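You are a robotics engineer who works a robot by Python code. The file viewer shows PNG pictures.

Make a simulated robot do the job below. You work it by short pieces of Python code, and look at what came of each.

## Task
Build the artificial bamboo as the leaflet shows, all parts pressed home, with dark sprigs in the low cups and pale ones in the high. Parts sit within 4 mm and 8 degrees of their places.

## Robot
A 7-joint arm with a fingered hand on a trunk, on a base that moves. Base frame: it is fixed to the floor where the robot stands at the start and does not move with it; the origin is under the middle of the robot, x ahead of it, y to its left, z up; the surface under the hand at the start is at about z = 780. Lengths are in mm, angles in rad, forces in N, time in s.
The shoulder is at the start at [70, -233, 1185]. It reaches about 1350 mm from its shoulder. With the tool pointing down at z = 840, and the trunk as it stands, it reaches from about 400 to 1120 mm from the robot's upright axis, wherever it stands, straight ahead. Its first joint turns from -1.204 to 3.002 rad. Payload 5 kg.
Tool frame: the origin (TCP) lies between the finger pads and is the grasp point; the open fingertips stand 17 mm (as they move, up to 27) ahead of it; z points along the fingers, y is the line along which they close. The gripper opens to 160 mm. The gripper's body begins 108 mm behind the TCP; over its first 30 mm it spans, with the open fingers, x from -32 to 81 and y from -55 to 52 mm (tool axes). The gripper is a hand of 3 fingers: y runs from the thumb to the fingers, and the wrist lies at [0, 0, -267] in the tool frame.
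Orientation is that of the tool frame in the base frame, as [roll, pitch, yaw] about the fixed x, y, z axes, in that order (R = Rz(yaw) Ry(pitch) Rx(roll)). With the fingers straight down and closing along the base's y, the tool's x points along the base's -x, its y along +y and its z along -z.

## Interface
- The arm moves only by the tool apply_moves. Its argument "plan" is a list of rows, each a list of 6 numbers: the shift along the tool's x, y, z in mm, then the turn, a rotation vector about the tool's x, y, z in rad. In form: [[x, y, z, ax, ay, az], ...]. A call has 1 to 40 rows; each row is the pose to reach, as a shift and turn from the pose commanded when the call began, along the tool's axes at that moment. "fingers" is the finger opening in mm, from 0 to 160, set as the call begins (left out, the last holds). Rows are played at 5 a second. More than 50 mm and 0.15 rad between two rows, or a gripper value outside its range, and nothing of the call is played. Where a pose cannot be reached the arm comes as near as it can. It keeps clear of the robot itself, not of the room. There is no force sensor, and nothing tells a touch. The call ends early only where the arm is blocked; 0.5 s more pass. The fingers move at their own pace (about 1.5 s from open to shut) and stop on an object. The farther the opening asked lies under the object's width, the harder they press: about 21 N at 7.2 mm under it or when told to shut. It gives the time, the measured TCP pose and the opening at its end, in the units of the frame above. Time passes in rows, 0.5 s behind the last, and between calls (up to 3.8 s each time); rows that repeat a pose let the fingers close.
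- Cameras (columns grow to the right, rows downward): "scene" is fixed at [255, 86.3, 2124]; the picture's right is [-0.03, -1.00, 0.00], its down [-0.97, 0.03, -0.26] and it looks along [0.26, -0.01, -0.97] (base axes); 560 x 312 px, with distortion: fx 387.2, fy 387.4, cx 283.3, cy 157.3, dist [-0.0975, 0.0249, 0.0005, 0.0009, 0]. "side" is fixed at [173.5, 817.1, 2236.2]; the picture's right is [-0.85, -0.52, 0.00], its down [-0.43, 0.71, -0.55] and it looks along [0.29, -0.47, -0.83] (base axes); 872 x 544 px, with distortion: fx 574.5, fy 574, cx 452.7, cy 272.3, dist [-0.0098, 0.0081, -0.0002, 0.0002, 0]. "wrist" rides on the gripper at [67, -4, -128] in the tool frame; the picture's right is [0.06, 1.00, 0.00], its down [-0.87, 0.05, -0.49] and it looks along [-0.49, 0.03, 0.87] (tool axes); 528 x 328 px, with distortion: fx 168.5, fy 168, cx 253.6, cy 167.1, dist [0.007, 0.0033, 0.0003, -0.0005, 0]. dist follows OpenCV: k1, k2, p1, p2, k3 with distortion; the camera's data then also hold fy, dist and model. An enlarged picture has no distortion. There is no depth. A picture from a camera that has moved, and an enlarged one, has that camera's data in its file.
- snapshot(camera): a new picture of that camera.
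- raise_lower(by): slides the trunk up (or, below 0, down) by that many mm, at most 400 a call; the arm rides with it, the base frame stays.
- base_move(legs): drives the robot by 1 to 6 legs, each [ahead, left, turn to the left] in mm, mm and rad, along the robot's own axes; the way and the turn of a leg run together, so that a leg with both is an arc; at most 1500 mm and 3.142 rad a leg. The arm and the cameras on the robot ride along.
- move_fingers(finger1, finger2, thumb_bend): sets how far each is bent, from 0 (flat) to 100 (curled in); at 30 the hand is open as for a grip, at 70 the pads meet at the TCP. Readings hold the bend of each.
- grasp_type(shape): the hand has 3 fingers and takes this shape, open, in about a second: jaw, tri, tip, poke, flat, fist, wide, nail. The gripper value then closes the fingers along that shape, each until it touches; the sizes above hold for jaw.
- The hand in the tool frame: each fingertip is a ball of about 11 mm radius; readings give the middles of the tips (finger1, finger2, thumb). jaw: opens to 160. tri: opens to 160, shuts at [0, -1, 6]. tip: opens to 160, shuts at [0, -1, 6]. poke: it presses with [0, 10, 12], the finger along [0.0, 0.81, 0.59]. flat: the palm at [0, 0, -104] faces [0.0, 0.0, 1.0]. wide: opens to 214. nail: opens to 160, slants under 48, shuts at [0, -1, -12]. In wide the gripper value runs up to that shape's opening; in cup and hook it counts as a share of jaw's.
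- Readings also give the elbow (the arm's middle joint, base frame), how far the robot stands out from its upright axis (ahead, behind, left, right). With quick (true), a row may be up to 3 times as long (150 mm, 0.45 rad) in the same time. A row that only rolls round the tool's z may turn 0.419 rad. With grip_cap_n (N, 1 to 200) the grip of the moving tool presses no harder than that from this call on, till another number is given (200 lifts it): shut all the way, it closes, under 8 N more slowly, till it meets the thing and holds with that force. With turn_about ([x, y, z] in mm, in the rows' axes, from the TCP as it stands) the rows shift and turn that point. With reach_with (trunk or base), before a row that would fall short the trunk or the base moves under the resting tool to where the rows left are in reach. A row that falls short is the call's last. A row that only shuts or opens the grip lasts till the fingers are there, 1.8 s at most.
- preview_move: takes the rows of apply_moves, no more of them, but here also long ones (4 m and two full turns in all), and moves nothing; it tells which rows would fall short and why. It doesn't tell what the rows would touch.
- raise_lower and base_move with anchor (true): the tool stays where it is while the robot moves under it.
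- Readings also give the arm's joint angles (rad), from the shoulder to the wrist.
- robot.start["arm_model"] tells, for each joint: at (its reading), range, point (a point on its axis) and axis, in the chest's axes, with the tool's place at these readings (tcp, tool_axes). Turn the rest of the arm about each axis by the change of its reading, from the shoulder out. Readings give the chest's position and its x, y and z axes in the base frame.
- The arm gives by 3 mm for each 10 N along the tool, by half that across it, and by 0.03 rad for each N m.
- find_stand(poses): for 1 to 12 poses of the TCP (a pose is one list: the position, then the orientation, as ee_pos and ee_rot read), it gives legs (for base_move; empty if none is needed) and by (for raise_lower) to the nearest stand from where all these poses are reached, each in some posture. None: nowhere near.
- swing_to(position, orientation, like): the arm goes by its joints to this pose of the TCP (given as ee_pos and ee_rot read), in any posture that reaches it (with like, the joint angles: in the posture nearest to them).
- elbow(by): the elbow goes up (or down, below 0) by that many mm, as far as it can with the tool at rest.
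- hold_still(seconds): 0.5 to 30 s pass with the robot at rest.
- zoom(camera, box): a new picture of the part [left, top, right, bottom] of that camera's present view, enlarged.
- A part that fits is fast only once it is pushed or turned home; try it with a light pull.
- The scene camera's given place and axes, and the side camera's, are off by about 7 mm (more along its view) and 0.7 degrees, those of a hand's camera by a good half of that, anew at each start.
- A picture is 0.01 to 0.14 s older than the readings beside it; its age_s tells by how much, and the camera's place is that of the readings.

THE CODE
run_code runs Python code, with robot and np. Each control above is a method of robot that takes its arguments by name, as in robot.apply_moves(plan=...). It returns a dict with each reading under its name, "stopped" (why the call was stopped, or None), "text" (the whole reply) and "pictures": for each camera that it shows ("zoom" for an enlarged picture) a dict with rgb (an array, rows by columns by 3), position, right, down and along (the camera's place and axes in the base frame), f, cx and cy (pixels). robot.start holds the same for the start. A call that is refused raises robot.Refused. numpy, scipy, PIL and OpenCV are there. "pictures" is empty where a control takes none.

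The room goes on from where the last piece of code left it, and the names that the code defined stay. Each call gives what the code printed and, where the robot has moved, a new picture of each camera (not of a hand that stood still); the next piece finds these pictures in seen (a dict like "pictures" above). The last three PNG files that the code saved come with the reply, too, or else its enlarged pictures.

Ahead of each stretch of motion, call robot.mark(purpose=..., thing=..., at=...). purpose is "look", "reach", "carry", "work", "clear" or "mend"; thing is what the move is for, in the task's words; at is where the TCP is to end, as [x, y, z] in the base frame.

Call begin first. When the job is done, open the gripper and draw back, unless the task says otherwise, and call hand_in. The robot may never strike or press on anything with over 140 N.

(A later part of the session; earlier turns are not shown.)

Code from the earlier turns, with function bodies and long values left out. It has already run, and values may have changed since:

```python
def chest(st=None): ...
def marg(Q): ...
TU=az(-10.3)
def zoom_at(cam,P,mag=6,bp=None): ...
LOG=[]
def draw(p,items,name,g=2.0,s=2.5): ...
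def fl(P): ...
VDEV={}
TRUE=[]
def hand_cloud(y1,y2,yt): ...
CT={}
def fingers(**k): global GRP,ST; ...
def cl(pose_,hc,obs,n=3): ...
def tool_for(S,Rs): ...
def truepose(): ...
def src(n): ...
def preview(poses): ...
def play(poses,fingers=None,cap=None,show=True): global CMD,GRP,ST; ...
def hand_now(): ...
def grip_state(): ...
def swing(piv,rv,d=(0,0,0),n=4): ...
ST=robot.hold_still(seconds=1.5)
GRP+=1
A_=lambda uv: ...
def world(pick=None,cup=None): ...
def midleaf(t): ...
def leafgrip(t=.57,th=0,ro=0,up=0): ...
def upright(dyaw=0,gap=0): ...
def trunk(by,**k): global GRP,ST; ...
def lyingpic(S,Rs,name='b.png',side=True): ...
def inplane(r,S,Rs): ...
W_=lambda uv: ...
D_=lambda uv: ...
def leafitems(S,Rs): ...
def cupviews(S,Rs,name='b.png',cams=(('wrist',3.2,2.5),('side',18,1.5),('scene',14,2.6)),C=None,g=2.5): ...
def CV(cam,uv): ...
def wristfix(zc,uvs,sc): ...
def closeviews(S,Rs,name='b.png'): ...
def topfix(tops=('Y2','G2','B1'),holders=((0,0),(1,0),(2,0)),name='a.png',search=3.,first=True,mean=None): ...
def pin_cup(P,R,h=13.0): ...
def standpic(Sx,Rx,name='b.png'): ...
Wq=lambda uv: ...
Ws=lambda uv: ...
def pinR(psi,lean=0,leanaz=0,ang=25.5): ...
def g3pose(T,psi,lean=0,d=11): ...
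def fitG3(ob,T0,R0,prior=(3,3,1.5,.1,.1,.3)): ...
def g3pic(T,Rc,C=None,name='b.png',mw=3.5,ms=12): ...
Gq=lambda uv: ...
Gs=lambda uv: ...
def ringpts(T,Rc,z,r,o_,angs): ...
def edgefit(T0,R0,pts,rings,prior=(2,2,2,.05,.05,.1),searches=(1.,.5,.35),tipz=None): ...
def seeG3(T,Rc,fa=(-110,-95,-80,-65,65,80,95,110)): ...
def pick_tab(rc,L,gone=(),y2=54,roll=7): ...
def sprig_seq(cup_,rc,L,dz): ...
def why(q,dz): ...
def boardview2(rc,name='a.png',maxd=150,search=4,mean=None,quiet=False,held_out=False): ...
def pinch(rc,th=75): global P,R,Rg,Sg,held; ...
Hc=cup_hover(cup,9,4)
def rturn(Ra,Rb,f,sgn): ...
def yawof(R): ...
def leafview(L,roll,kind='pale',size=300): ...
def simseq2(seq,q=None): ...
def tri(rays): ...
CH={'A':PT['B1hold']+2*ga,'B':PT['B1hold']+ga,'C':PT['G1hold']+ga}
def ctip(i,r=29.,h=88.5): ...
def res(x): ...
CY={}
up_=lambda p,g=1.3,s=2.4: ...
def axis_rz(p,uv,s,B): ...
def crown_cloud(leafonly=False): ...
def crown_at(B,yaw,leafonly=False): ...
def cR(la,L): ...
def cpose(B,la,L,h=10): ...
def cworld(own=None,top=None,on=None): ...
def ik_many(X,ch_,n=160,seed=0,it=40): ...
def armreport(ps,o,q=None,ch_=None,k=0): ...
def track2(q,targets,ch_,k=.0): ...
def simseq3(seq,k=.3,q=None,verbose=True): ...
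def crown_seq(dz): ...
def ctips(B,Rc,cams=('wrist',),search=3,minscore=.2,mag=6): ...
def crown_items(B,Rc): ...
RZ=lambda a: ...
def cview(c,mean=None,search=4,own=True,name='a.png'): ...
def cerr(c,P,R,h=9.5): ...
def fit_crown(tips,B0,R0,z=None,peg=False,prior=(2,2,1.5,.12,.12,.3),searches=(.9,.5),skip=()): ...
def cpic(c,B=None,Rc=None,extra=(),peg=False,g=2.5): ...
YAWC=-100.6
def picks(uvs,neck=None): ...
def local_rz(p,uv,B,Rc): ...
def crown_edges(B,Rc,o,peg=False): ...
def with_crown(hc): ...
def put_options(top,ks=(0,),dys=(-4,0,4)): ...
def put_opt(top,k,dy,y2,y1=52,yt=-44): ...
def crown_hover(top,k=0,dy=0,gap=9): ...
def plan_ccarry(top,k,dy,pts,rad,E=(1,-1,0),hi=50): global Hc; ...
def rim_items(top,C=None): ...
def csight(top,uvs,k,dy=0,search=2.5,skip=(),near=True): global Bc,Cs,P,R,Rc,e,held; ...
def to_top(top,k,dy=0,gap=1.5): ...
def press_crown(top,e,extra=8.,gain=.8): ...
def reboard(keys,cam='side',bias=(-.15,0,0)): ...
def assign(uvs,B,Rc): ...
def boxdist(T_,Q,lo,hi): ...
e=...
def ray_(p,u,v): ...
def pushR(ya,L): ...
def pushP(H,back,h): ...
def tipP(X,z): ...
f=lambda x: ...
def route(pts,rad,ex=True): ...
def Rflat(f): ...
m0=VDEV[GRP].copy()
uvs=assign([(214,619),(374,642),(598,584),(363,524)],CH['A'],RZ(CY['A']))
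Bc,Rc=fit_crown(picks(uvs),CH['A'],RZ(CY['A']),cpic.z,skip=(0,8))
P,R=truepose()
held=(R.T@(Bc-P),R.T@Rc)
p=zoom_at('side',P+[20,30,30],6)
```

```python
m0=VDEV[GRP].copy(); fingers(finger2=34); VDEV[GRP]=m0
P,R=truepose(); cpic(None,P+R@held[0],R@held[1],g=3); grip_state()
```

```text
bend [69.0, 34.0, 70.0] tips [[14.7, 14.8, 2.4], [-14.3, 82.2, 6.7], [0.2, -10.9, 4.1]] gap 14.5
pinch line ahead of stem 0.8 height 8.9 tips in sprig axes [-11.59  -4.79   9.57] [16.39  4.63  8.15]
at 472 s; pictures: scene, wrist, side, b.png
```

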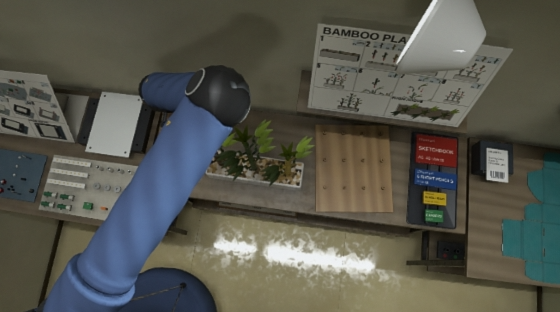

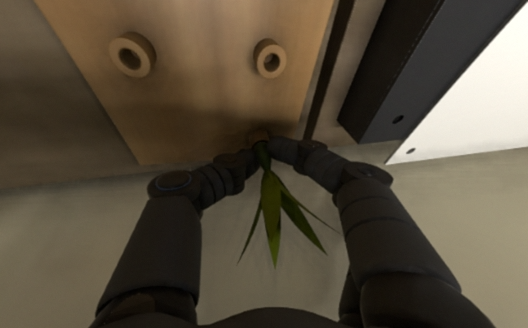

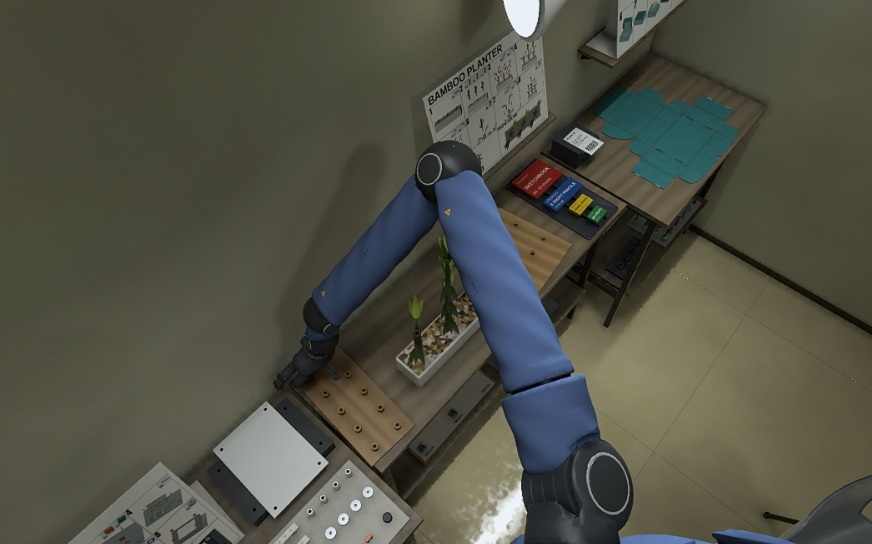

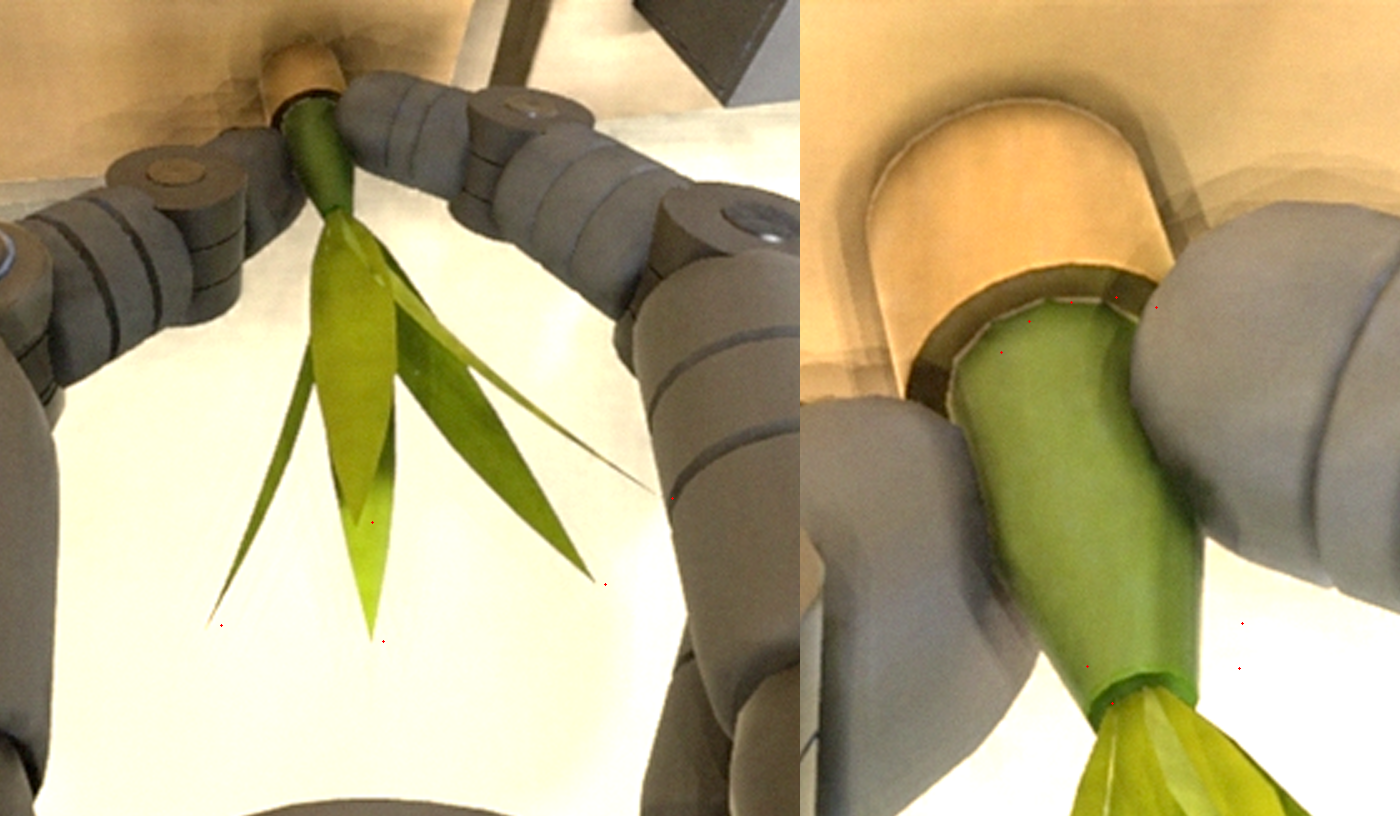

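```python
B0=P+R@held[0]+R@[0,-2.4,0]; R0c=R@held[1]
uvs=assign([(209,626),(372,641),(595,583),(358,524),(657,494)],B0,R0c)
Bc,Rc=fit_crown(picks(uvs),B0,R0c,cpic.z,skip=(0,8))
held=(R.T@(Bc-P),R.T@Rc); grip_state()
rv=np.cross(Rc[:,2],[0,0,1])*.8; print(rv)
L1=swing(Bc+[0,0,-5],rv,d=(0,0,1.2),n=1); C1_,R1_=L1[-1]
ps=L1+[(C1_+[0,0,z_],R1_) for z_ in (2.5,6,10,15,22,30,36)]
print(preview(ps).split('\n')[0])
```

```text
tips [0.06, 0.17, 0.19, 0.29, 0.12] edges [-0.    0.01 -0.08  0.01  0.07  0.09 -0.05 -0.05 -0.  ] seat [824.24 497.88 801.88] tilt [-0.65 -0.51] yaw -93.2 peg sd [0.18 0.13 0.13]
pinch line ahead of stem -0.3 height 9.1 tips in sprig axes [-13.78  -4.39   9.93] [14.16  5.11  8.24]
[-0.01  0.01  0.  ]
every row is in reach
at 472 s; pictures: scene, wrist, side
```

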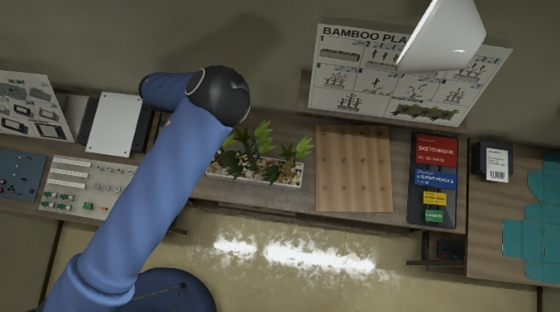

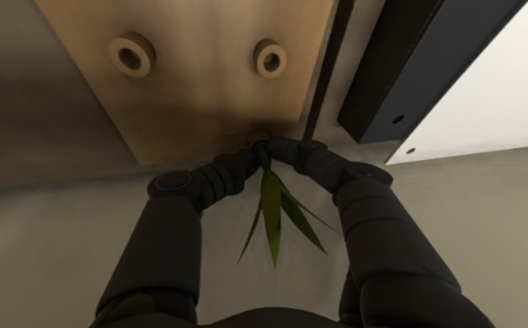

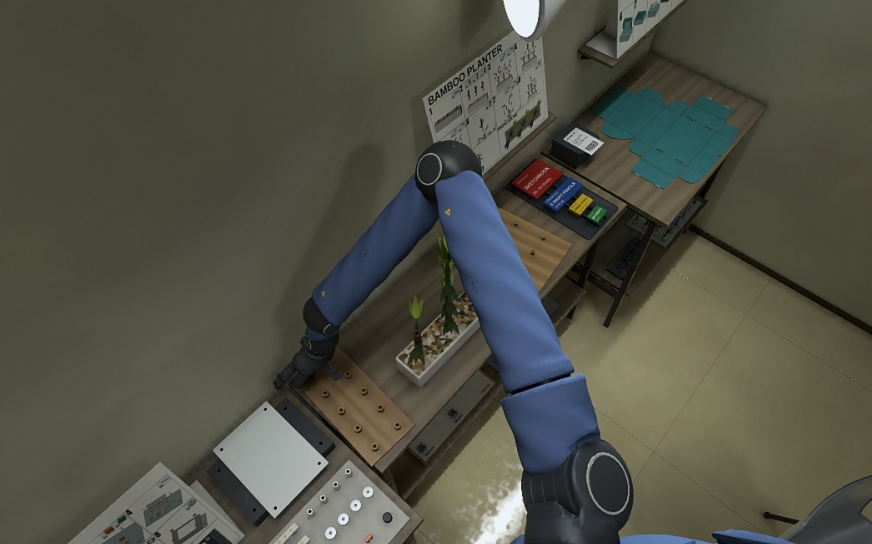

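```python
robot.mark(purpose='carry',thing='crown',at=fl(tool_for(CT['B1'],RZ(YAWC-72))[0]))
m0=VDEV[GRP].copy(); play(ps); VDEV[GRP]=m0; print(ST['bend'],ST['fingertips'])
P,R=truepose(); cpic(None,P+R@held[0],R@held[1],g=3,peg=True)
```

```text
t 474.0 rows 8 tcp [827.8 491.4 854.4] err [ 0.59 -1.78 -1.42] rot err(mrad) [-2.  4. -2.] gap 14.2 q [-0.9   2.14  0.26  1.95 -0.56 -0.18  1.36] elb [ 533.  214. 1499.]
[68.0, 34.0, 71.0] [[15.6, 15.8, 2.6], [-14.4, 82.9, 6.3], [0.2, -8.1, 3.6]]
at 474 s; pictures: scene, wrist, side, b.png
```

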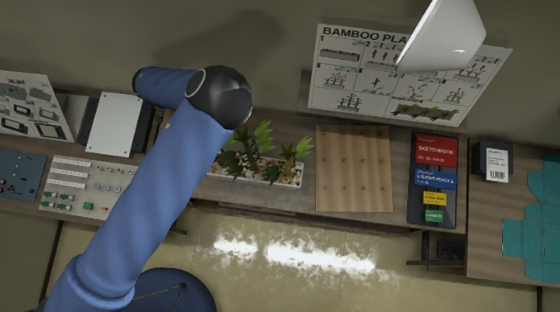

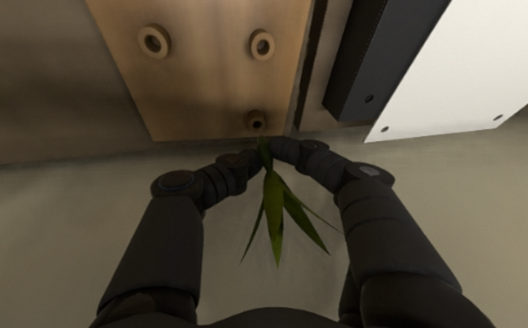

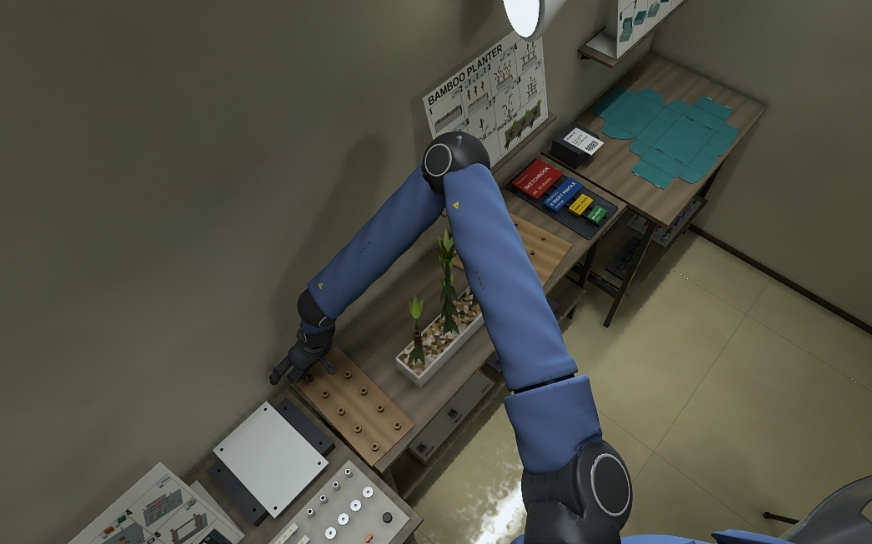

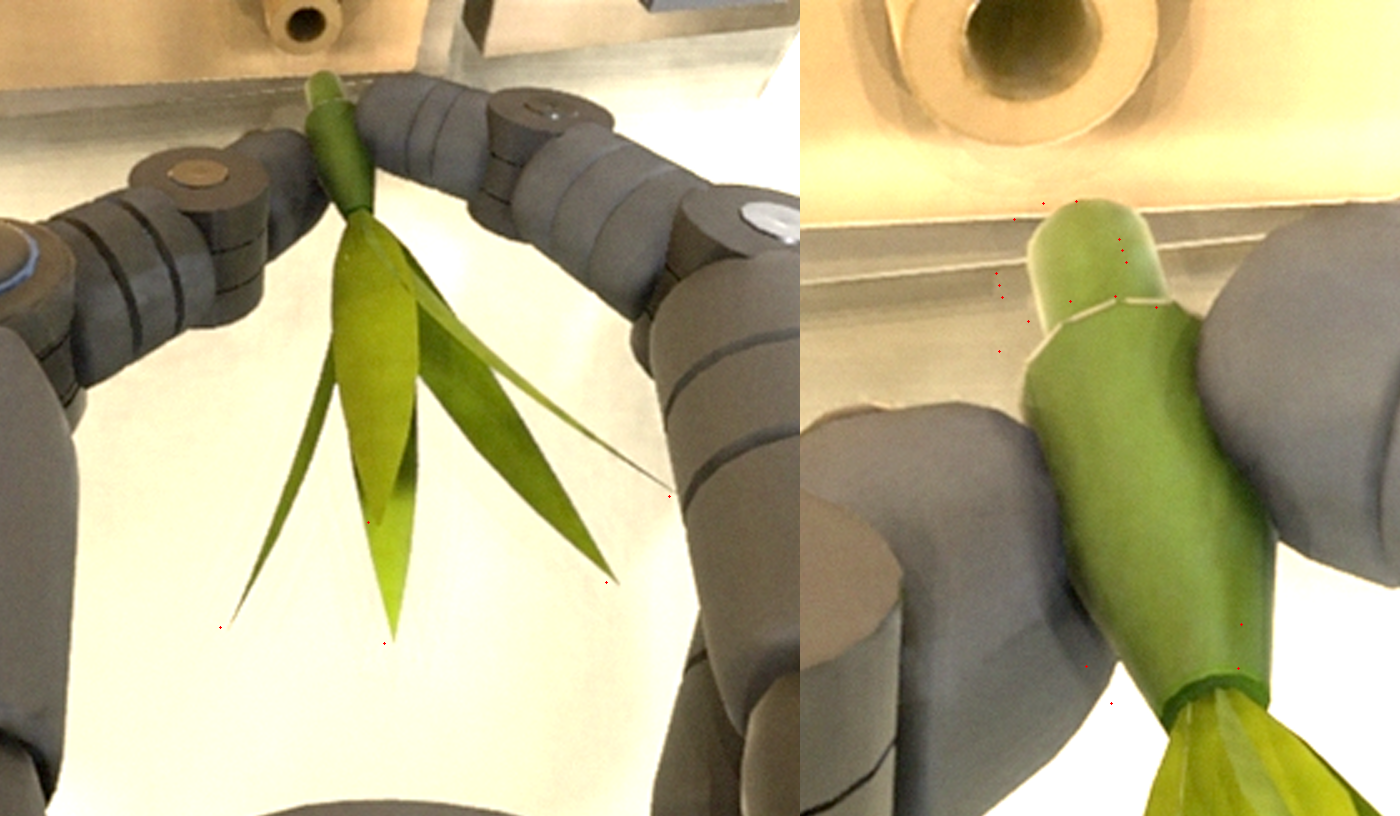

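```python
B0=P+R@held[0]+R@[0,2.1,0]; R0c=R@held[1]
uvs=assign([(231,626),(395,643),(619,585),(378,525)],B0,R0c)
Bc,Rc=fit_crown(picks(uvs),B0,R0c,cpic.z,peg=True)
held=(R.T@(Bc-P),R.T@Rc); grip_state()
put_opt('B1',-1,0,83)
Tp=tool_for(CT['B1'],RZ(YAWC-72)); print(Tp[0],np.degrees(np.arctan2(Tp[1][1,1],Tp[1][0,1])))
oo=cworld()
for nm in ('G3l','G3h','G2l','G2h','topG3','B1h','G3'):
    print(nm,[boxdist((Tp[0]+[0,0,dz],Tp[1]),oo[nm][0],np.array([-47,-7,-155]),np.array([0,7,-125]))[0] for dz in (-4,30,70,110)],[boxdist((Tp[0]+[0,0,dz],Tp[1]),oo[nm][0],np.array([-32,-55,-200]),np.array([32,52,-108]))[0] for dz in (-4,30,70,110)])
print([ (l[0].round(),(l[2]-l[0]).round(1)) for l in LOG[-30:] if 250<l[0][1]<380]); print([(t[0].round(),(t[2]-t[0]).round(1)) for t in TRUE if 250<t[0][1]<380][-6:])
ps=plan_ccarry('B1',-1,0,[((800,485,950),.05),((690,430,1075),.6)],[50,70],E=(2,-.5,-1),hi=55)
```

```text
tips [0.18, 0.1, 0.13, 0.1] edges [-0.17 -0.07 -0.05 -0.07  0.09  0.02  0.09 -0.04 -0.3  -0.01 -0.19 -0.22  0.02  0.03 -0.25  0.23  0.2  -0.01] seat [823.61 499.55 839.82] tilt [-0.14 -0.52] yaw -92.2 peg sd [0.17 0.07 0.15]
pinch line ahead of stem 0.1 height 9.0 tips in sprig axes [-13.1   -5.02   9.17] [13.51  5.03  8.91]
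B1 -1 0 f2 83 put [('B1h', 11.8, 'f1t'), ('G2l', 21.8, 'th')] own [('own', 1.9, 'f1')] exit [('own', 5.3, 'f1'), ('G2l', 11.6, 'tht'), ('G1l', 12.9, 'tht')]
[585.87 304.99 990.79] -3.8189848697035553
G3l [np.float64(26.7), np.float64(36.0), np.float64(62.2), np.float64(94.1)] [np.float64(32.9), np.float64(24.5), np.float64(34.2), np.float64(62.0)]
G3h [np.float64(119.8), np.float64(122.7), np.float64(135.7), np.float64(157.7)] [np.float64(127.6), np.float64(127.9), np.float64(136.0), np.float64(152.9)]
G2l [np.float64(63.8), np.float64(91.0), np.float64(126.5), np.float64(163.3)] [np.float64(35.0), np.float64(59.0), np.float64(95.4), np.float64(133.6)]
G2h [np.float64(137.0), np.float64(155.6), np.float64(181.4), np.float64(210.5)] [np.float64(136.9), np.float64(151.2), np.float64(173.9), np.float64(200.9)]
topG3 [np.float64(99.4), np.float64(89.0), np.float64(77.3), np.float64(75.7)] [np.float64(110.0), np.float64(103.6), np.float64(92.3), np.float64(83.4)]
B1h [np.float64(125.6), np.float64(155.7), np.float64(191.9), np.float64(228.8)] [np.float64(103.3), np.float64(134.5), np.float64(172.0), np.float64(209.8)]
G3 [np.float64(90.7), np.float64(98.3), np.float64(116.4), np.float64(143.4)] [np.float64(92.2), np.float64(103.6), np.float64(114.0), np.float64(135.6)]
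[]
[(array([611., 296., 960.]), array([ 5.1, -1.3,  4.8])), (array([611., 296., 960.]), array([ 3.1, -0. , -0.8])), (array([565., 330., 965.]), array([ 2.5, -0.4, -0.5])), (array([569., 323., 958.]), array([ 1.8, -0.5, -0.6])), (array([571., 323., 937.]), array([-0.5, -0.2,  4. ])), (array([571., 323., 937.]), array([ 1.3,  0.3, -0.9]))]
18 rows [('B1', (6.1, 'crown', 17)), ('shelf', (14.0, 'f2t', 0)), ('B1h', (20.1, 'crown', 17)), ('G2l', (21.9, 'th', 16)), ('G3l', (34.7, 'crown', 14)), ('board', (43.4, 'crown', 0))]
('arm clearance', 33, 0, 'q end', array([-0.03,  1.99, -0.24,  2.38, -1.3 , -0.14,  2.82]), 'marg', 0.13)
every row is in reach
arm to things [('topG3', (113, 0)), ('G3l', (113, 17)), ('G2l', (174, 17))]
[0.28, 0.33, 0.41, 0.43, 0.39, 0.34, 0.3, 0.26, 0.23, 0.2, 0.17, 0.15, 0.13, 0.13, 0.12, 0.12, 0.13, 0.13]
at 474 s; pictures: scene, wrist, side
```

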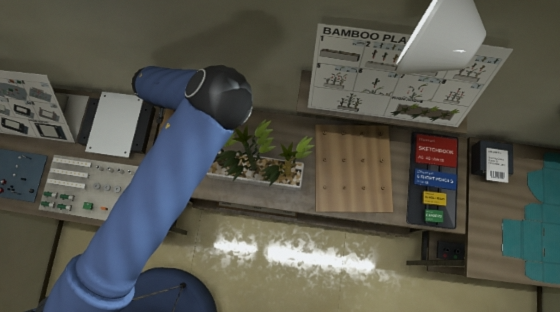

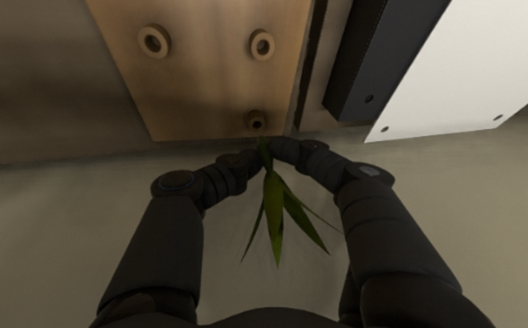

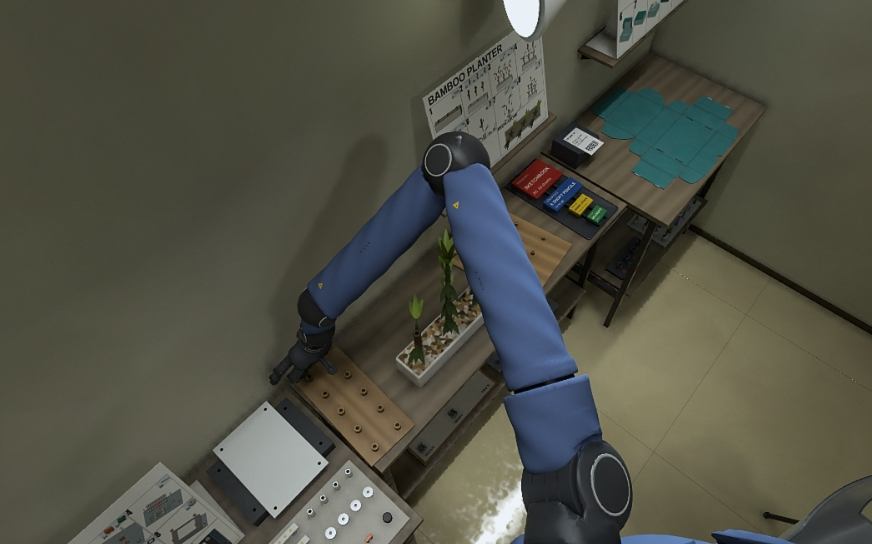

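```python
ex=[(Hc[0]+[0,0,z_],Hc[1]) for z_ in (-10,-20,-32,0,30,60,95)]
print(preview(ps+ex).split('\n')[0]); tr=track2(ST['joint angles'],ps+ex,chest(ST),.3); print([ (round(float(marg(x[0])),2)) for x in tr[-8:]],tr[-5][0],tr[-1][0])
for i,(P_,R_1) in enumerate(ps): print(i,P_.round(),cl((P_+[2,-.5,-1],R_1),with_crown(hand_now()),cworld(),2))
```

```text
every row is in reach
[0.13, 0.13, 0.14, 0.14, 0.13, 0.12, 0.12, 0.12] [-0.2   2.12 -0.28  2.37 -1.07 -0.19  2.84] [ 0.05  2.27 -0.29  2.39 -1.13  0.07  2.79]
0 [824. 492. 866.] [('shelf', 15.4, 'f2t'), ('board', 50.2, 'crown')]
1 [819. 491. 886.] [('shelf', 19.5, 'f2t'), ('board', 69.8, 'crown')]
2 [809. 488. 916.] [('shelf', 26.2, 'f2t'), ('board', 100.2, 'crown')]
3 [793. 481. 952.] [('shelf', 37.2, 'f2t'), ('board', 136.1, 'crown')]
4 [778. 474. 975.] [('shelf', 41.1, 'f2t'), ('board', 158.9, 'crown')]
5 [759. 464. 997.] [('shelf', 48.2, 'f2t'), ('B1l', 145.9, 'th')]
6 [ 740.  455. 1018.] [('shelf', 56.2, 'f2t'), ('B1l', 134.5, 'th')]
7 [ 721.  445. 1038.] [('shelf', 65.1, 'f2'), ('B1l', 128.8, 'th')]
8 [ 702.  432. 1055.] [('shelf', 74.5, 'f2'), ('B1l', 123.1, 'th')]
9 [ 681.  415. 1066.] [('shelf', 86.0, 'f2'), ('B1l', 116.7, 'th')]
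10 [ 656.  390. 1072.] [('shelf', 101.1, 'f2'), ('G3l', 101.9, 'th')]
11 [ 632.  362. 1072.] [('G3l', 73.1, 'th'), ('B1l', 90.0, 'tht')]
12 [ 610.  336. 1071.] [('G3l', 49.7, 'th'), ('G2l', 66.2, 'th')]
13 [ 593.  316. 1067.] [('G3l', 36.4, 'th'), ('G2l', 43.0, 'th')]
14 [ 585.  306. 1052.] [('G2l', 26.2, 'th'), ('G3l', 34.7, 'crown')]
15 [ 584.  305. 1032.] [('G2l', 22.3, 'th'), ('B1', 24.4, 'crown')]
16 [ 584.  305. 1020.] [('B1', 12.1, 'crown'), ('G2l', 22.5, 'th')]
17 [ 584.  305. 1014.] [('B1', 6.1, 'crown'), ('B1h', 20.1, 'crown')]
at 474 s; pictures: scene, wrist, side
```

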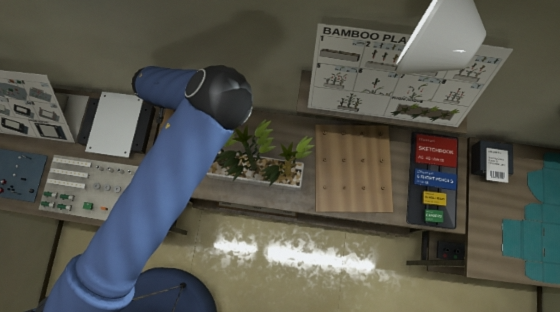

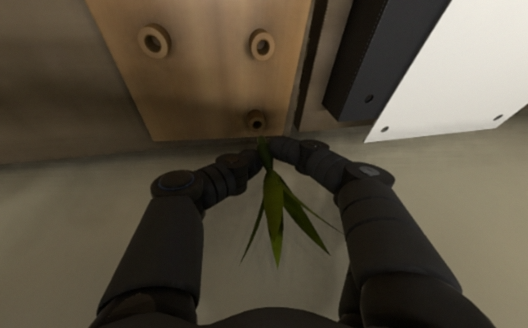

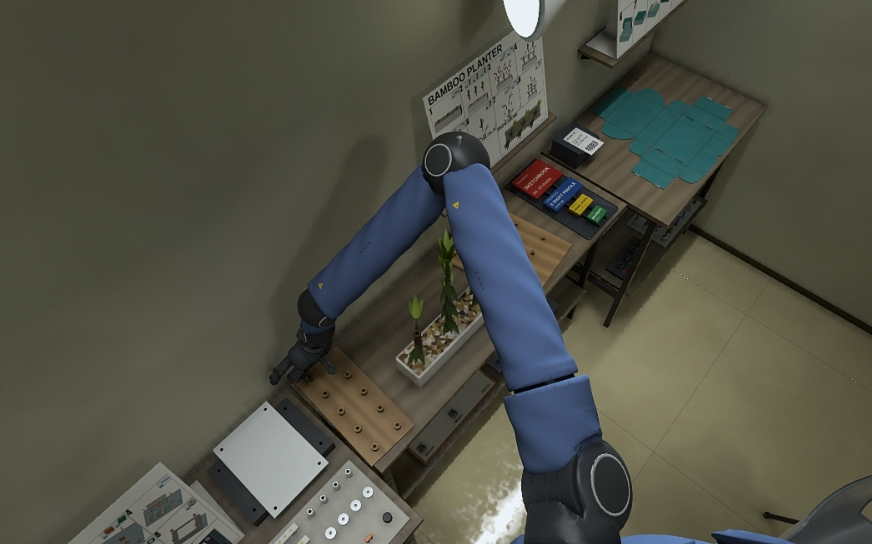

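```python
play(ps); print(ST['bend'],ST['fingertips'])
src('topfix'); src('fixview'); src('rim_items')
P,R=truepose(); cpic(None,P+R@held[0],R@held[1],g=2.5,peg=True,extra=rim_items('B1',CT['B1']))
```

```text
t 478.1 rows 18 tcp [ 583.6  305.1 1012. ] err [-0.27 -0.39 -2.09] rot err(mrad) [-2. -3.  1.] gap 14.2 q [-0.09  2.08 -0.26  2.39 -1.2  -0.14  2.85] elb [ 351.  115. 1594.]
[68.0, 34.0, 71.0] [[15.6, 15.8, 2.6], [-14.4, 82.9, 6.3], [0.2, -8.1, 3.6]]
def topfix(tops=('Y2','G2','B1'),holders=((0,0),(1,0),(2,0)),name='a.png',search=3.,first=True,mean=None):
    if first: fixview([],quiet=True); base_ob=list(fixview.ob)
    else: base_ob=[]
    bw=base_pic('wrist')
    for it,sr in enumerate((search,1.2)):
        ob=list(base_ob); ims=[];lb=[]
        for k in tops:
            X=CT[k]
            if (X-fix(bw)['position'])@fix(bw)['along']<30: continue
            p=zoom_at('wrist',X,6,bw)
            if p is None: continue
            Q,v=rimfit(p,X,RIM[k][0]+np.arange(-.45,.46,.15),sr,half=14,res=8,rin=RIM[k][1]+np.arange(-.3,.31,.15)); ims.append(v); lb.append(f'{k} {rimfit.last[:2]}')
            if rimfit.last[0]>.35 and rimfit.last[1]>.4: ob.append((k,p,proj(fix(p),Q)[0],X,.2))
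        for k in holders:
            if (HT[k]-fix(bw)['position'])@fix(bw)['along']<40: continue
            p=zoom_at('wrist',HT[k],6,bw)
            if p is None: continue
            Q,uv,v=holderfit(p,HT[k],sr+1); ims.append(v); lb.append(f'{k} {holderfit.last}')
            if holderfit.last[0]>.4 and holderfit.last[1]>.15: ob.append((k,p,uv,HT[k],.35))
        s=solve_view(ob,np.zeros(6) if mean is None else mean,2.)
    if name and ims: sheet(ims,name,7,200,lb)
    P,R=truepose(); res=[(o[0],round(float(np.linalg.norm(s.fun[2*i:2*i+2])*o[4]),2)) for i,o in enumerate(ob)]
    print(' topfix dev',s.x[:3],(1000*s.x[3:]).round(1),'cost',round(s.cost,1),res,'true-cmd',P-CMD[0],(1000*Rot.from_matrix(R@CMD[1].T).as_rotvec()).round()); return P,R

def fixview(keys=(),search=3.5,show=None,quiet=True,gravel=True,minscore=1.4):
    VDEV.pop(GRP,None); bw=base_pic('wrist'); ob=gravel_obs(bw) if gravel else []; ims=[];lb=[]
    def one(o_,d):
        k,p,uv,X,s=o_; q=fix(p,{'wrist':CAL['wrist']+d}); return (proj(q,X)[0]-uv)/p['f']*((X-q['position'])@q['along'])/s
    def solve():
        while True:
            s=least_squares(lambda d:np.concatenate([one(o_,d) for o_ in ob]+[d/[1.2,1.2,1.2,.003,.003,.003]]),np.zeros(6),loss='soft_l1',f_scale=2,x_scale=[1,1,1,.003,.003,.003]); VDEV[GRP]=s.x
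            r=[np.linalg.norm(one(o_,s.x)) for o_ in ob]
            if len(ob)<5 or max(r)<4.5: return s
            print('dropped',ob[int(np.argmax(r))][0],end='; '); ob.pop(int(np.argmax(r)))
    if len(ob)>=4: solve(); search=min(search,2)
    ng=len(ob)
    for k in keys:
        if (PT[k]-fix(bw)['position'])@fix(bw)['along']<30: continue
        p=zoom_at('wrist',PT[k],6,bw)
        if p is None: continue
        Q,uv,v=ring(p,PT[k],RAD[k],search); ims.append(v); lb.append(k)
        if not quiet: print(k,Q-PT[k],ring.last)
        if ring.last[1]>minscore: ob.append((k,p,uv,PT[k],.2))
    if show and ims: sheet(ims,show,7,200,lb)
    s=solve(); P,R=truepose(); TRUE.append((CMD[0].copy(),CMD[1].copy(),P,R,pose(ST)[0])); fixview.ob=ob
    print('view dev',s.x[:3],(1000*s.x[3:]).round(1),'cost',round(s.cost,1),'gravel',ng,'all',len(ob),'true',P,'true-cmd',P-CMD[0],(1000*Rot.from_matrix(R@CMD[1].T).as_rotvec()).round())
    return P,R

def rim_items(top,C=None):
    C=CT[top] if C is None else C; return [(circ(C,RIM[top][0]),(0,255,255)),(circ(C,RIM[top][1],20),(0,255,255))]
at 478 s; pictures: scene, wrist, side, b.png
```

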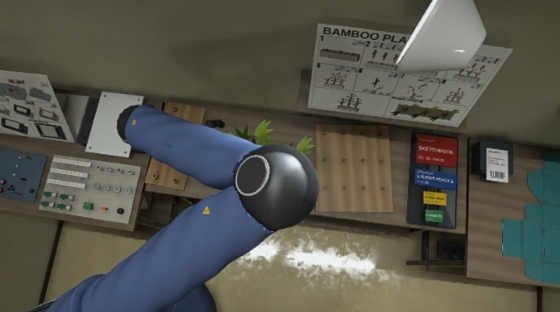

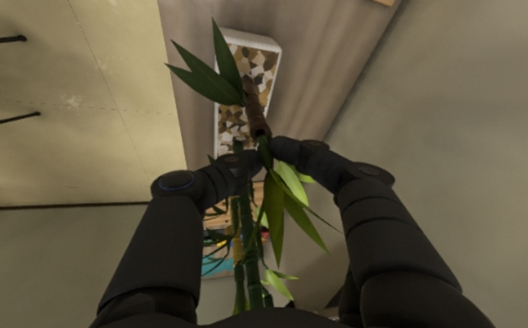

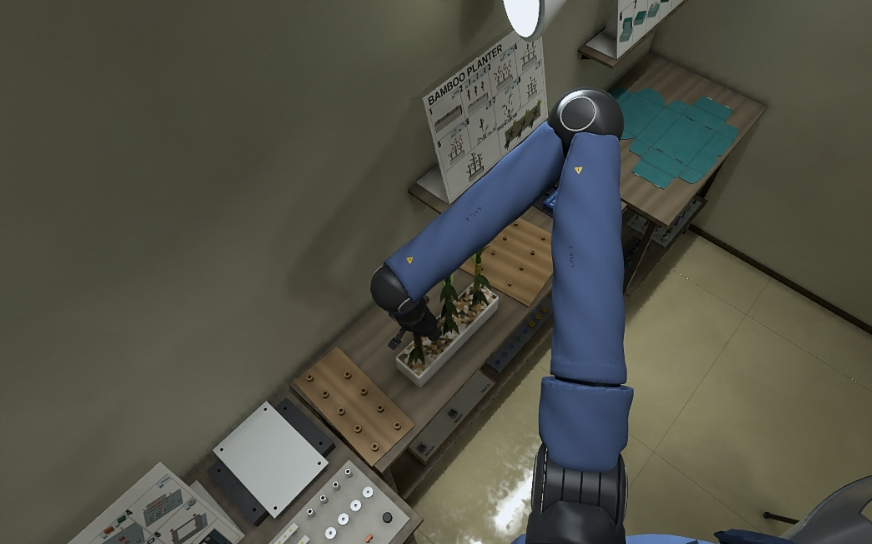

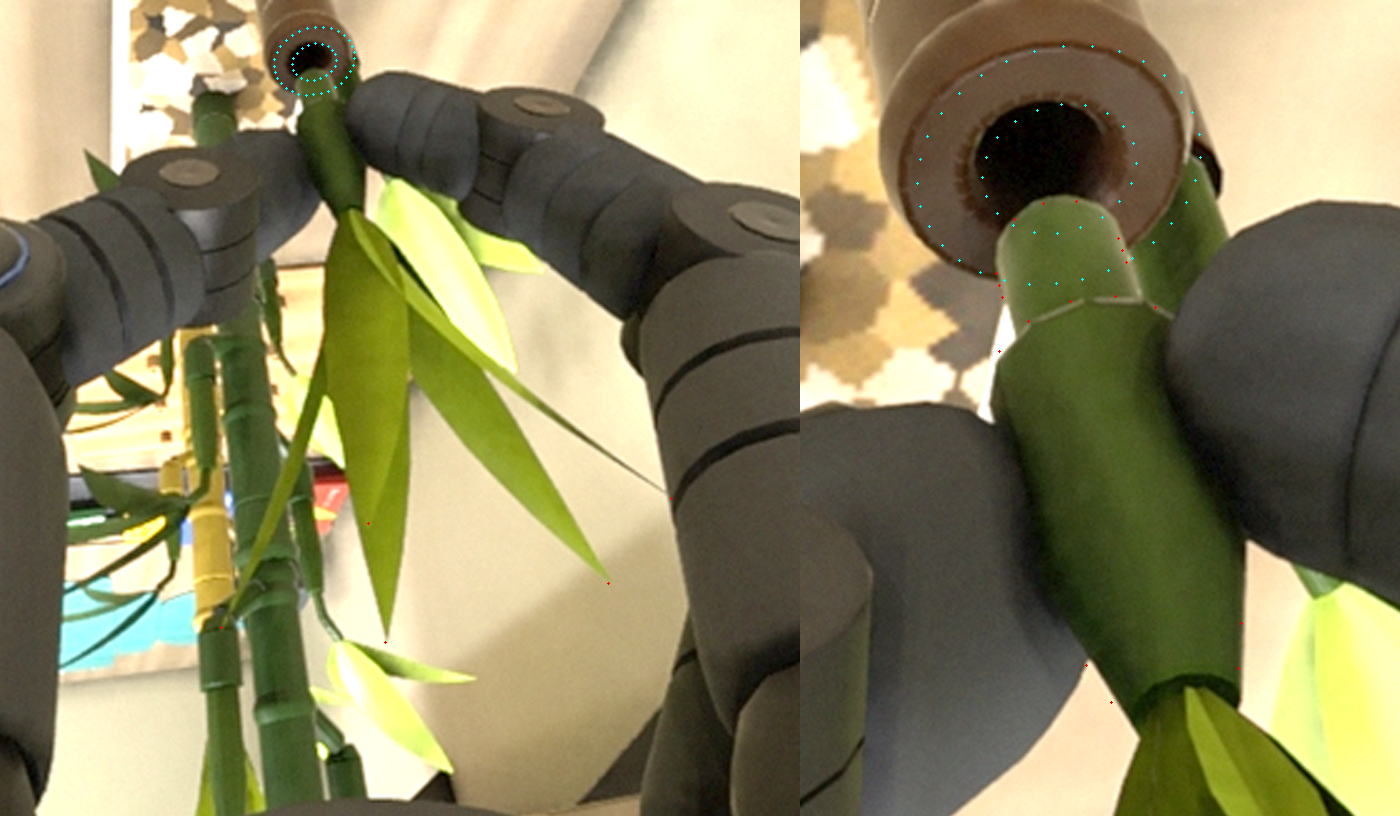

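```python
P,R=topfix(tops=('B1',),holders=(),name=None)
cpic(None,P+R@held[0],R@held[1],g=2.5,peg=True,extra=rim_items('B1',CT['B1']))
uvs=assign([(386,642),(609,583),(369,524),(222,626)],P+R@held[0],R@held[1]); uvs={k:v for k,v in uvs.items() if v[0]>300}
csight('B1',uvs,-1)
```

```text
view dev [0.76 0.16 0.51] [-0.4  1.2  1. ] cost 0.5 gravel 3 all 3 true [ 584.87  305.32 1012.58] true-cmd [ 1.   -0.17 -1.51] [ 1. -4.  3.]
 topfix dev [ 1.17 -0.48  0.56] [-2.4 -0.1  0.3] cost 0.7 [('g30_-22', 0.02), ('g57_-22', 0.03), ('g140_22', 0.01), ('B1', 0.09)] true-cmd [ 1.27  0.04 -1.78] [-1. -3.  2.]
tips [0.17, 0.06, 0.1] edges [-0.16 -0.06 -0.01 -0.06  0.24 -0.07 -0.15  0.05 -0.12  0.06 -0.   -0.2   0.01 -0.37 -0.39  0.2   0.26  0.07] seat [590.71 311.94 998.67] tilt [-0.19 -0.23] yaw -172.3 peg sd [0.08 0.18 0.14]
rim seen [0.  0.3 0. ] (0.67, 0.51, 9.55, 5.1) held changed [0.07 0.29 0.06] 0.3 peg-rim [-0.36  0.32  8.2 ] yaw off 0.3
pinch line ahead of stem 0.2 height 9.1 tips in sprig axes [-12.83  -5.04   9.16] [13.82  4.94  8.98]
at 478 s; pictures: a.png, b.png
```

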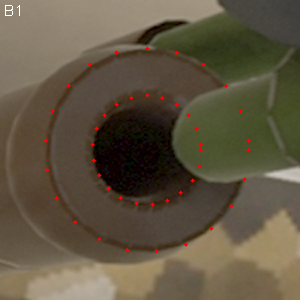

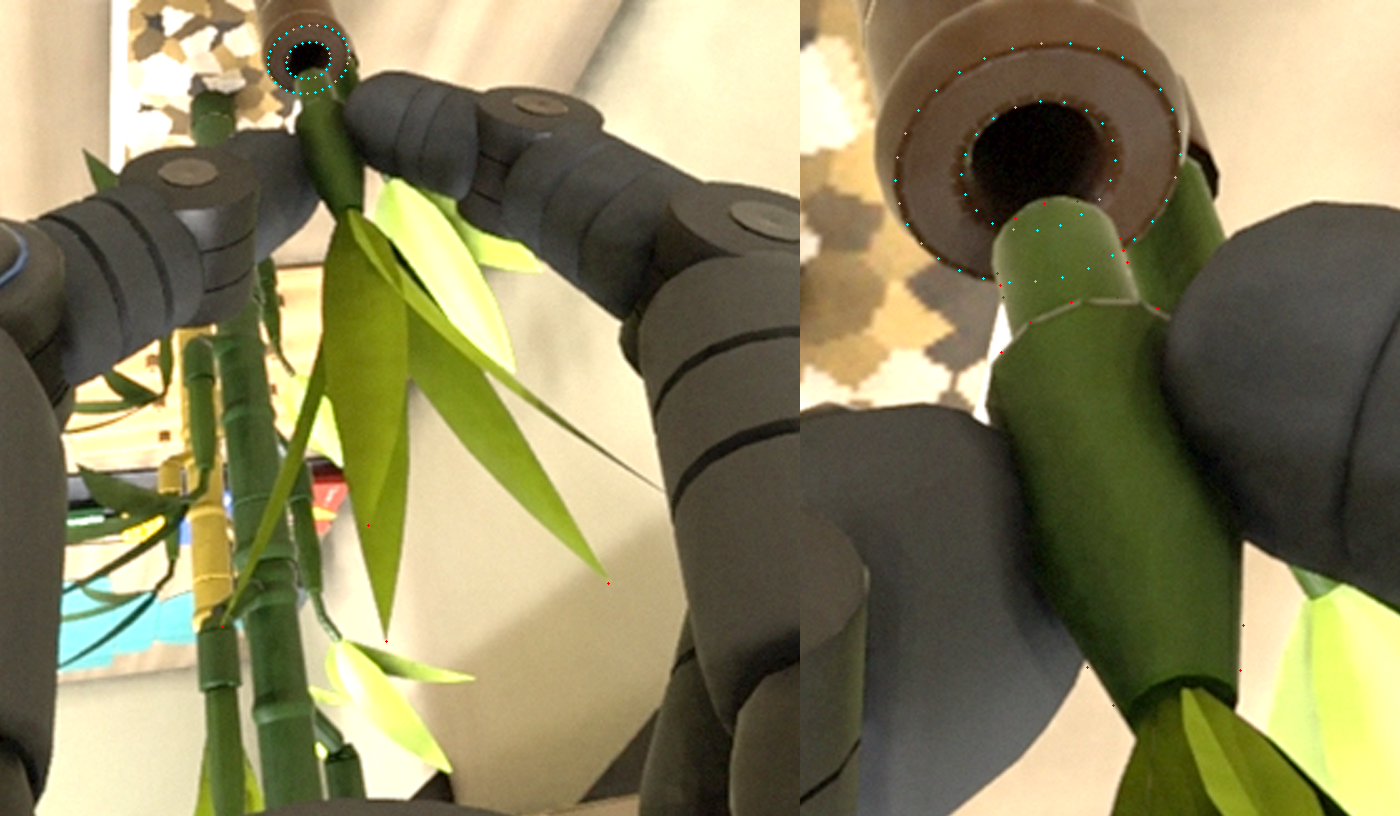

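```python
m0=VDEV[GRP].copy(); to_top('B1',-1)
P,R=topfix(tops=('B1',),holders=(),name=None,mean=m0*.7)
cpic(None,P+R@held[0],R@held[1],g=2.5,peg=True,extra=rim_items('B1',CT['B1']))
```

```text
[ 0.42 -0.19 -6.66] [('B1h', 24.0, 'f2t'), ('B1h', 22.2, 'f1t')] ('arm clearance', 146, 1, 'q end', array([-0.12,  2.07, -0.25,  2.37, -1.19, -0.15,  2.83]), 'marg', 0.14)
t 478.8 rows 2 tcp [ 584.2  305.5 1005.6] err [-0.09  0.2  -1.83] rot err(mrad) [ 4. -6. -1.] gap 14.2 q [-0.12  2.07 -0.25  2.39 -1.2  -0.15  2.85] elb [ 359.  116. 1591.]
[[15.6, 15.8, 2.6], [-14.4, 82.9, 6.3], [0.2, -8.1, 3.6]]
view dev [2.22 0.22 0.66] [-0.1  1.7  3.7] cost 2.8 gravel 3 all 3 true [ 585.83  305.48 1005.16] true-cmd [ 1.54  0.18 -2.27] [ 6. -5. -1.]
 topfix dev [ 2.6  -0.25  0.72] [-1.5  0.5  3.1] cost 1.2 [('g30_-22', 0.03), ('g57_-22', 0.05), ('g140_22', 0.03), ('B1', 0.03)] true-cmd [ 1.77  0.3  -2.48] [ 5. -4. -2.]
at 479 s; pictures: scene, wrist, side, b.png
```

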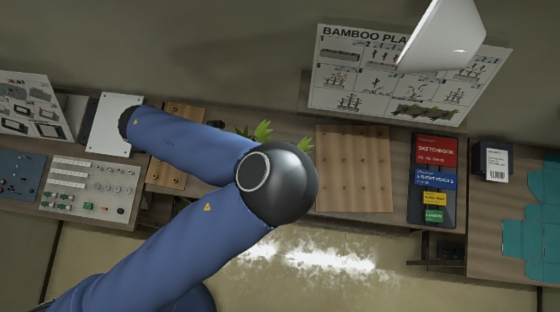

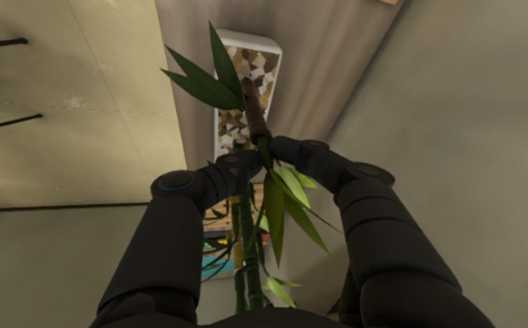

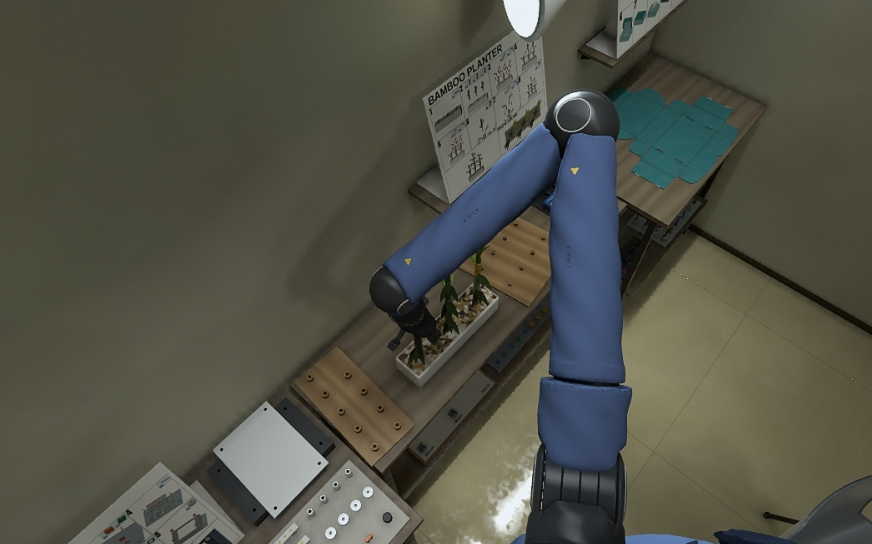

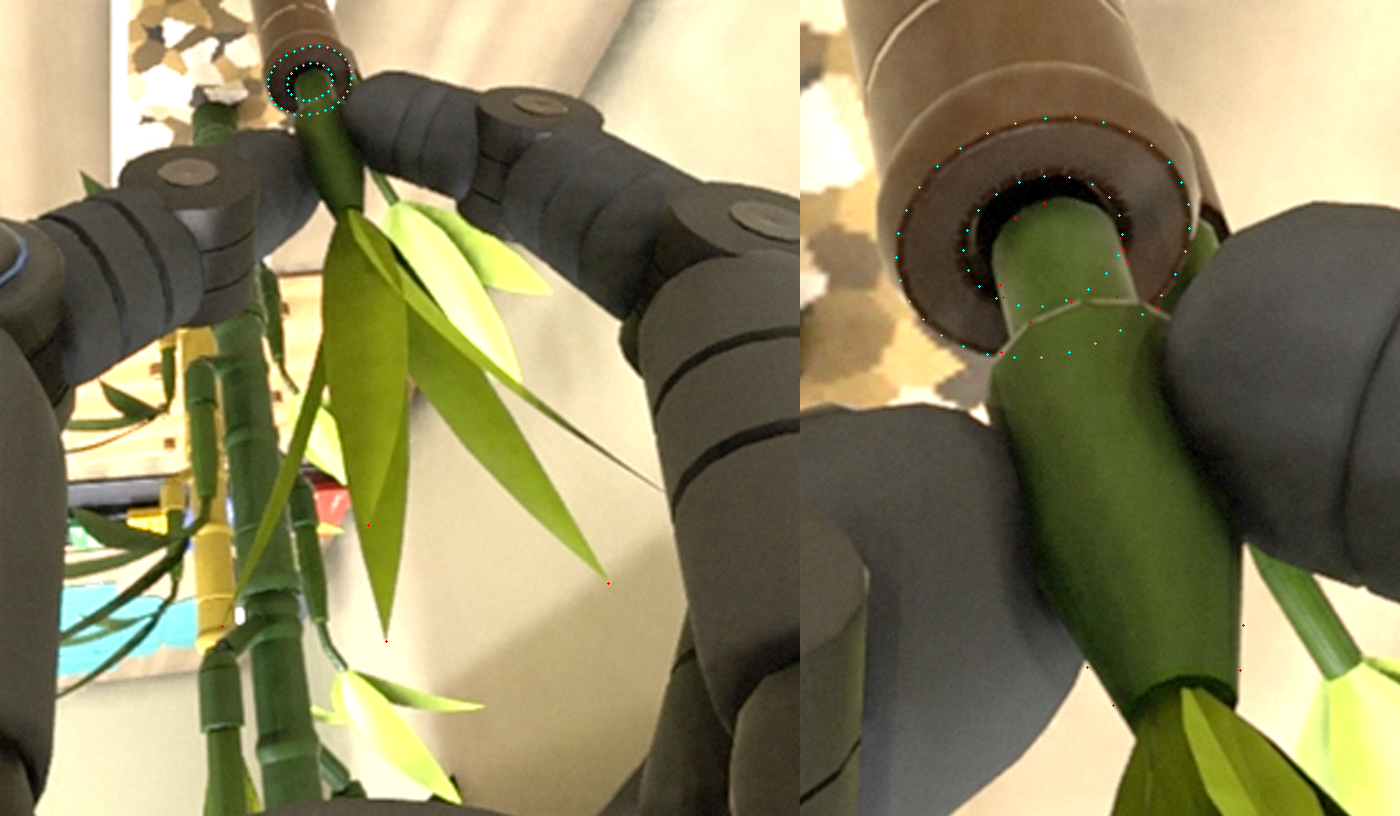

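```python
uvs=assign([(386,642),(609,583),(369,524),(222,626)],P+R@held[0],R@held[1]); uvs={k:v for k,v in uvs.items() if v[0]>300}
csight('B1',uvs,-1,search=1.2)
```

```text
tips [0.08, 0.01, 0.08] edges [-0.13 -0.12 -0.1   0.    0.09  0.08  0.09  0.05  0.09  0.08  0.07 -0.26 -0.03 -0.03 -0.01  0.08  0.04  0.03] seat [591.54 312.18 991.45] tilt [ 0.04 -0.24] yaw -172.9 peg sd [0.07 0.15 0.14]
rim seen [0.1 0.  0. ] (0.71, 0.57, 9.55, 5.4) held changed [ 0.13 -0.12 -0.22] 0.2 peg-rim [0.31 0.87 0.99] yaw off -0.3
pinch line ahead of stem -0.0 height 8.9 tips in sprig axes [-12.91  -4.83   9.05] [13.72  5.18  8.79]
at 479 s; pictures: a.png, b.png
```

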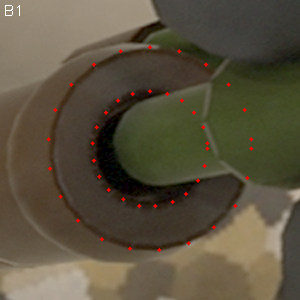

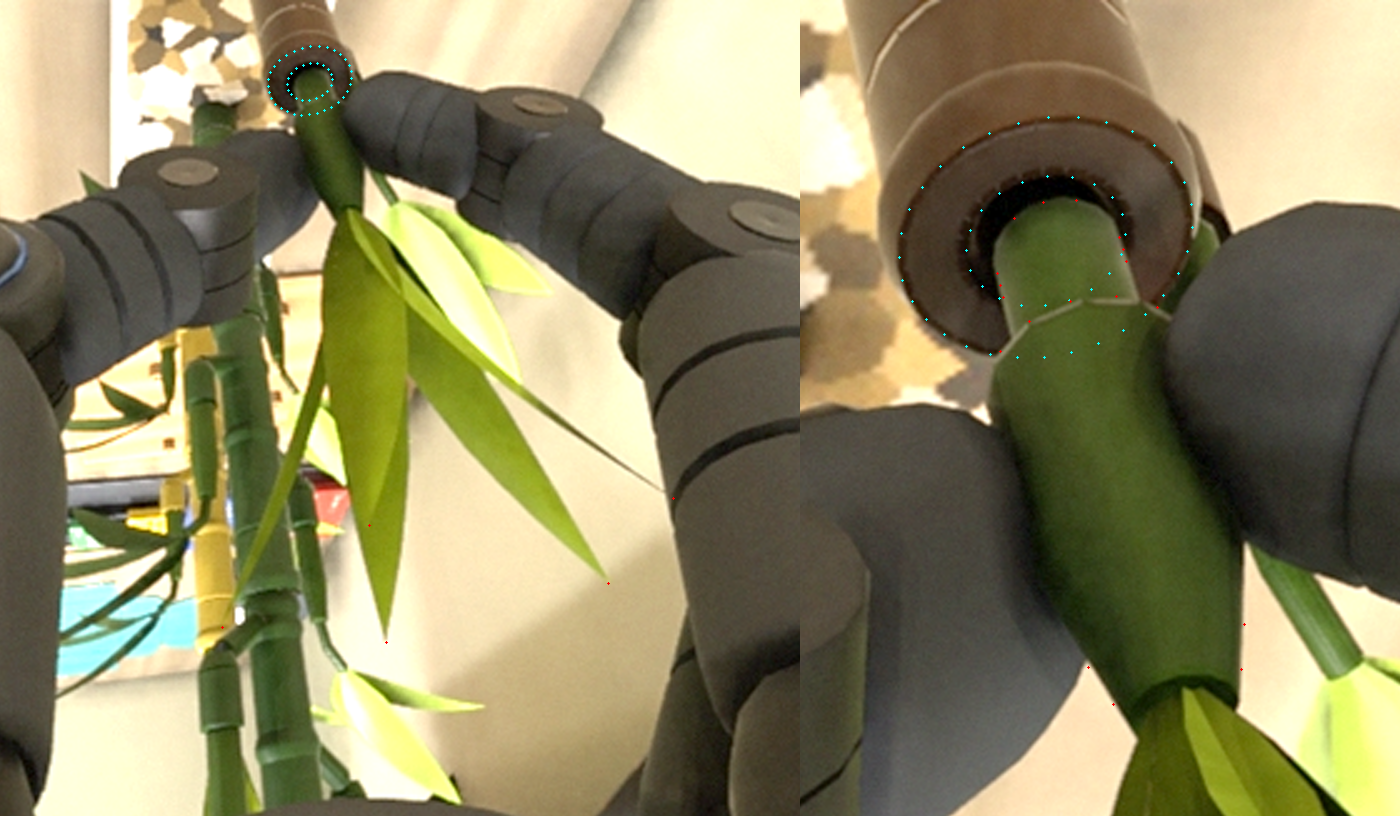

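```python
m0=VDEV[GRP].copy(); Pb=truepose()[0]; press_crown('B1',e,extra=8,gain=.7)
P,R=topfix(tops=(),holders=(),name=None,mean=m0*.7); print('went down',Pb-P)
cpic(None,P+R@held[0],R@held[1],g=2.5,peg=False,extra=rim_items('B1',CT['B1'])); print('seat by held',P+R@held[0]-CT['B1'])
```

```text
t 480.7 rows 7 tcp [584.7 303.3 989. ] err [ 0.62 -1.4   3.86] rot err(mrad) [ -1. -12.  -1.] gap 13.6 q [-0.15  2.05 -0.24  2.38 -1.2  -0.19  2.86] elb [ 368.  112. 1579.]
[69.0, 34.0, 71.0] [[14.9, 15.0, 2.3], [-14.4, 82.9, 6.3], [0.3, -8.2, 2.6]]
view dev [ 1.75 -0.93  0.1 ] [0.5 2.8 1.6] cost 6.3 gravel 3 all 3 true [586.38 304.41 988.73] true-cmd [ 2.3  -0.28  3.58] [ -0. -13.  -1.]
 topfix dev [ 2.03 -1.51  0.15] [-1.5  1.7  1.5] cost 4.7 [('g30_-22', 0.15), ('g57_-22', 0.2), ('g140_22', 0.02)] true-cmd [ 2.47 -0.12  3.34] [ -2. -12.  -2.]
went down [-0.48  1.03 16.46]
seat by held [ 1.   -0.32 -2.18]
at 481 s; pictures: scene, wrist, side, b.png
```

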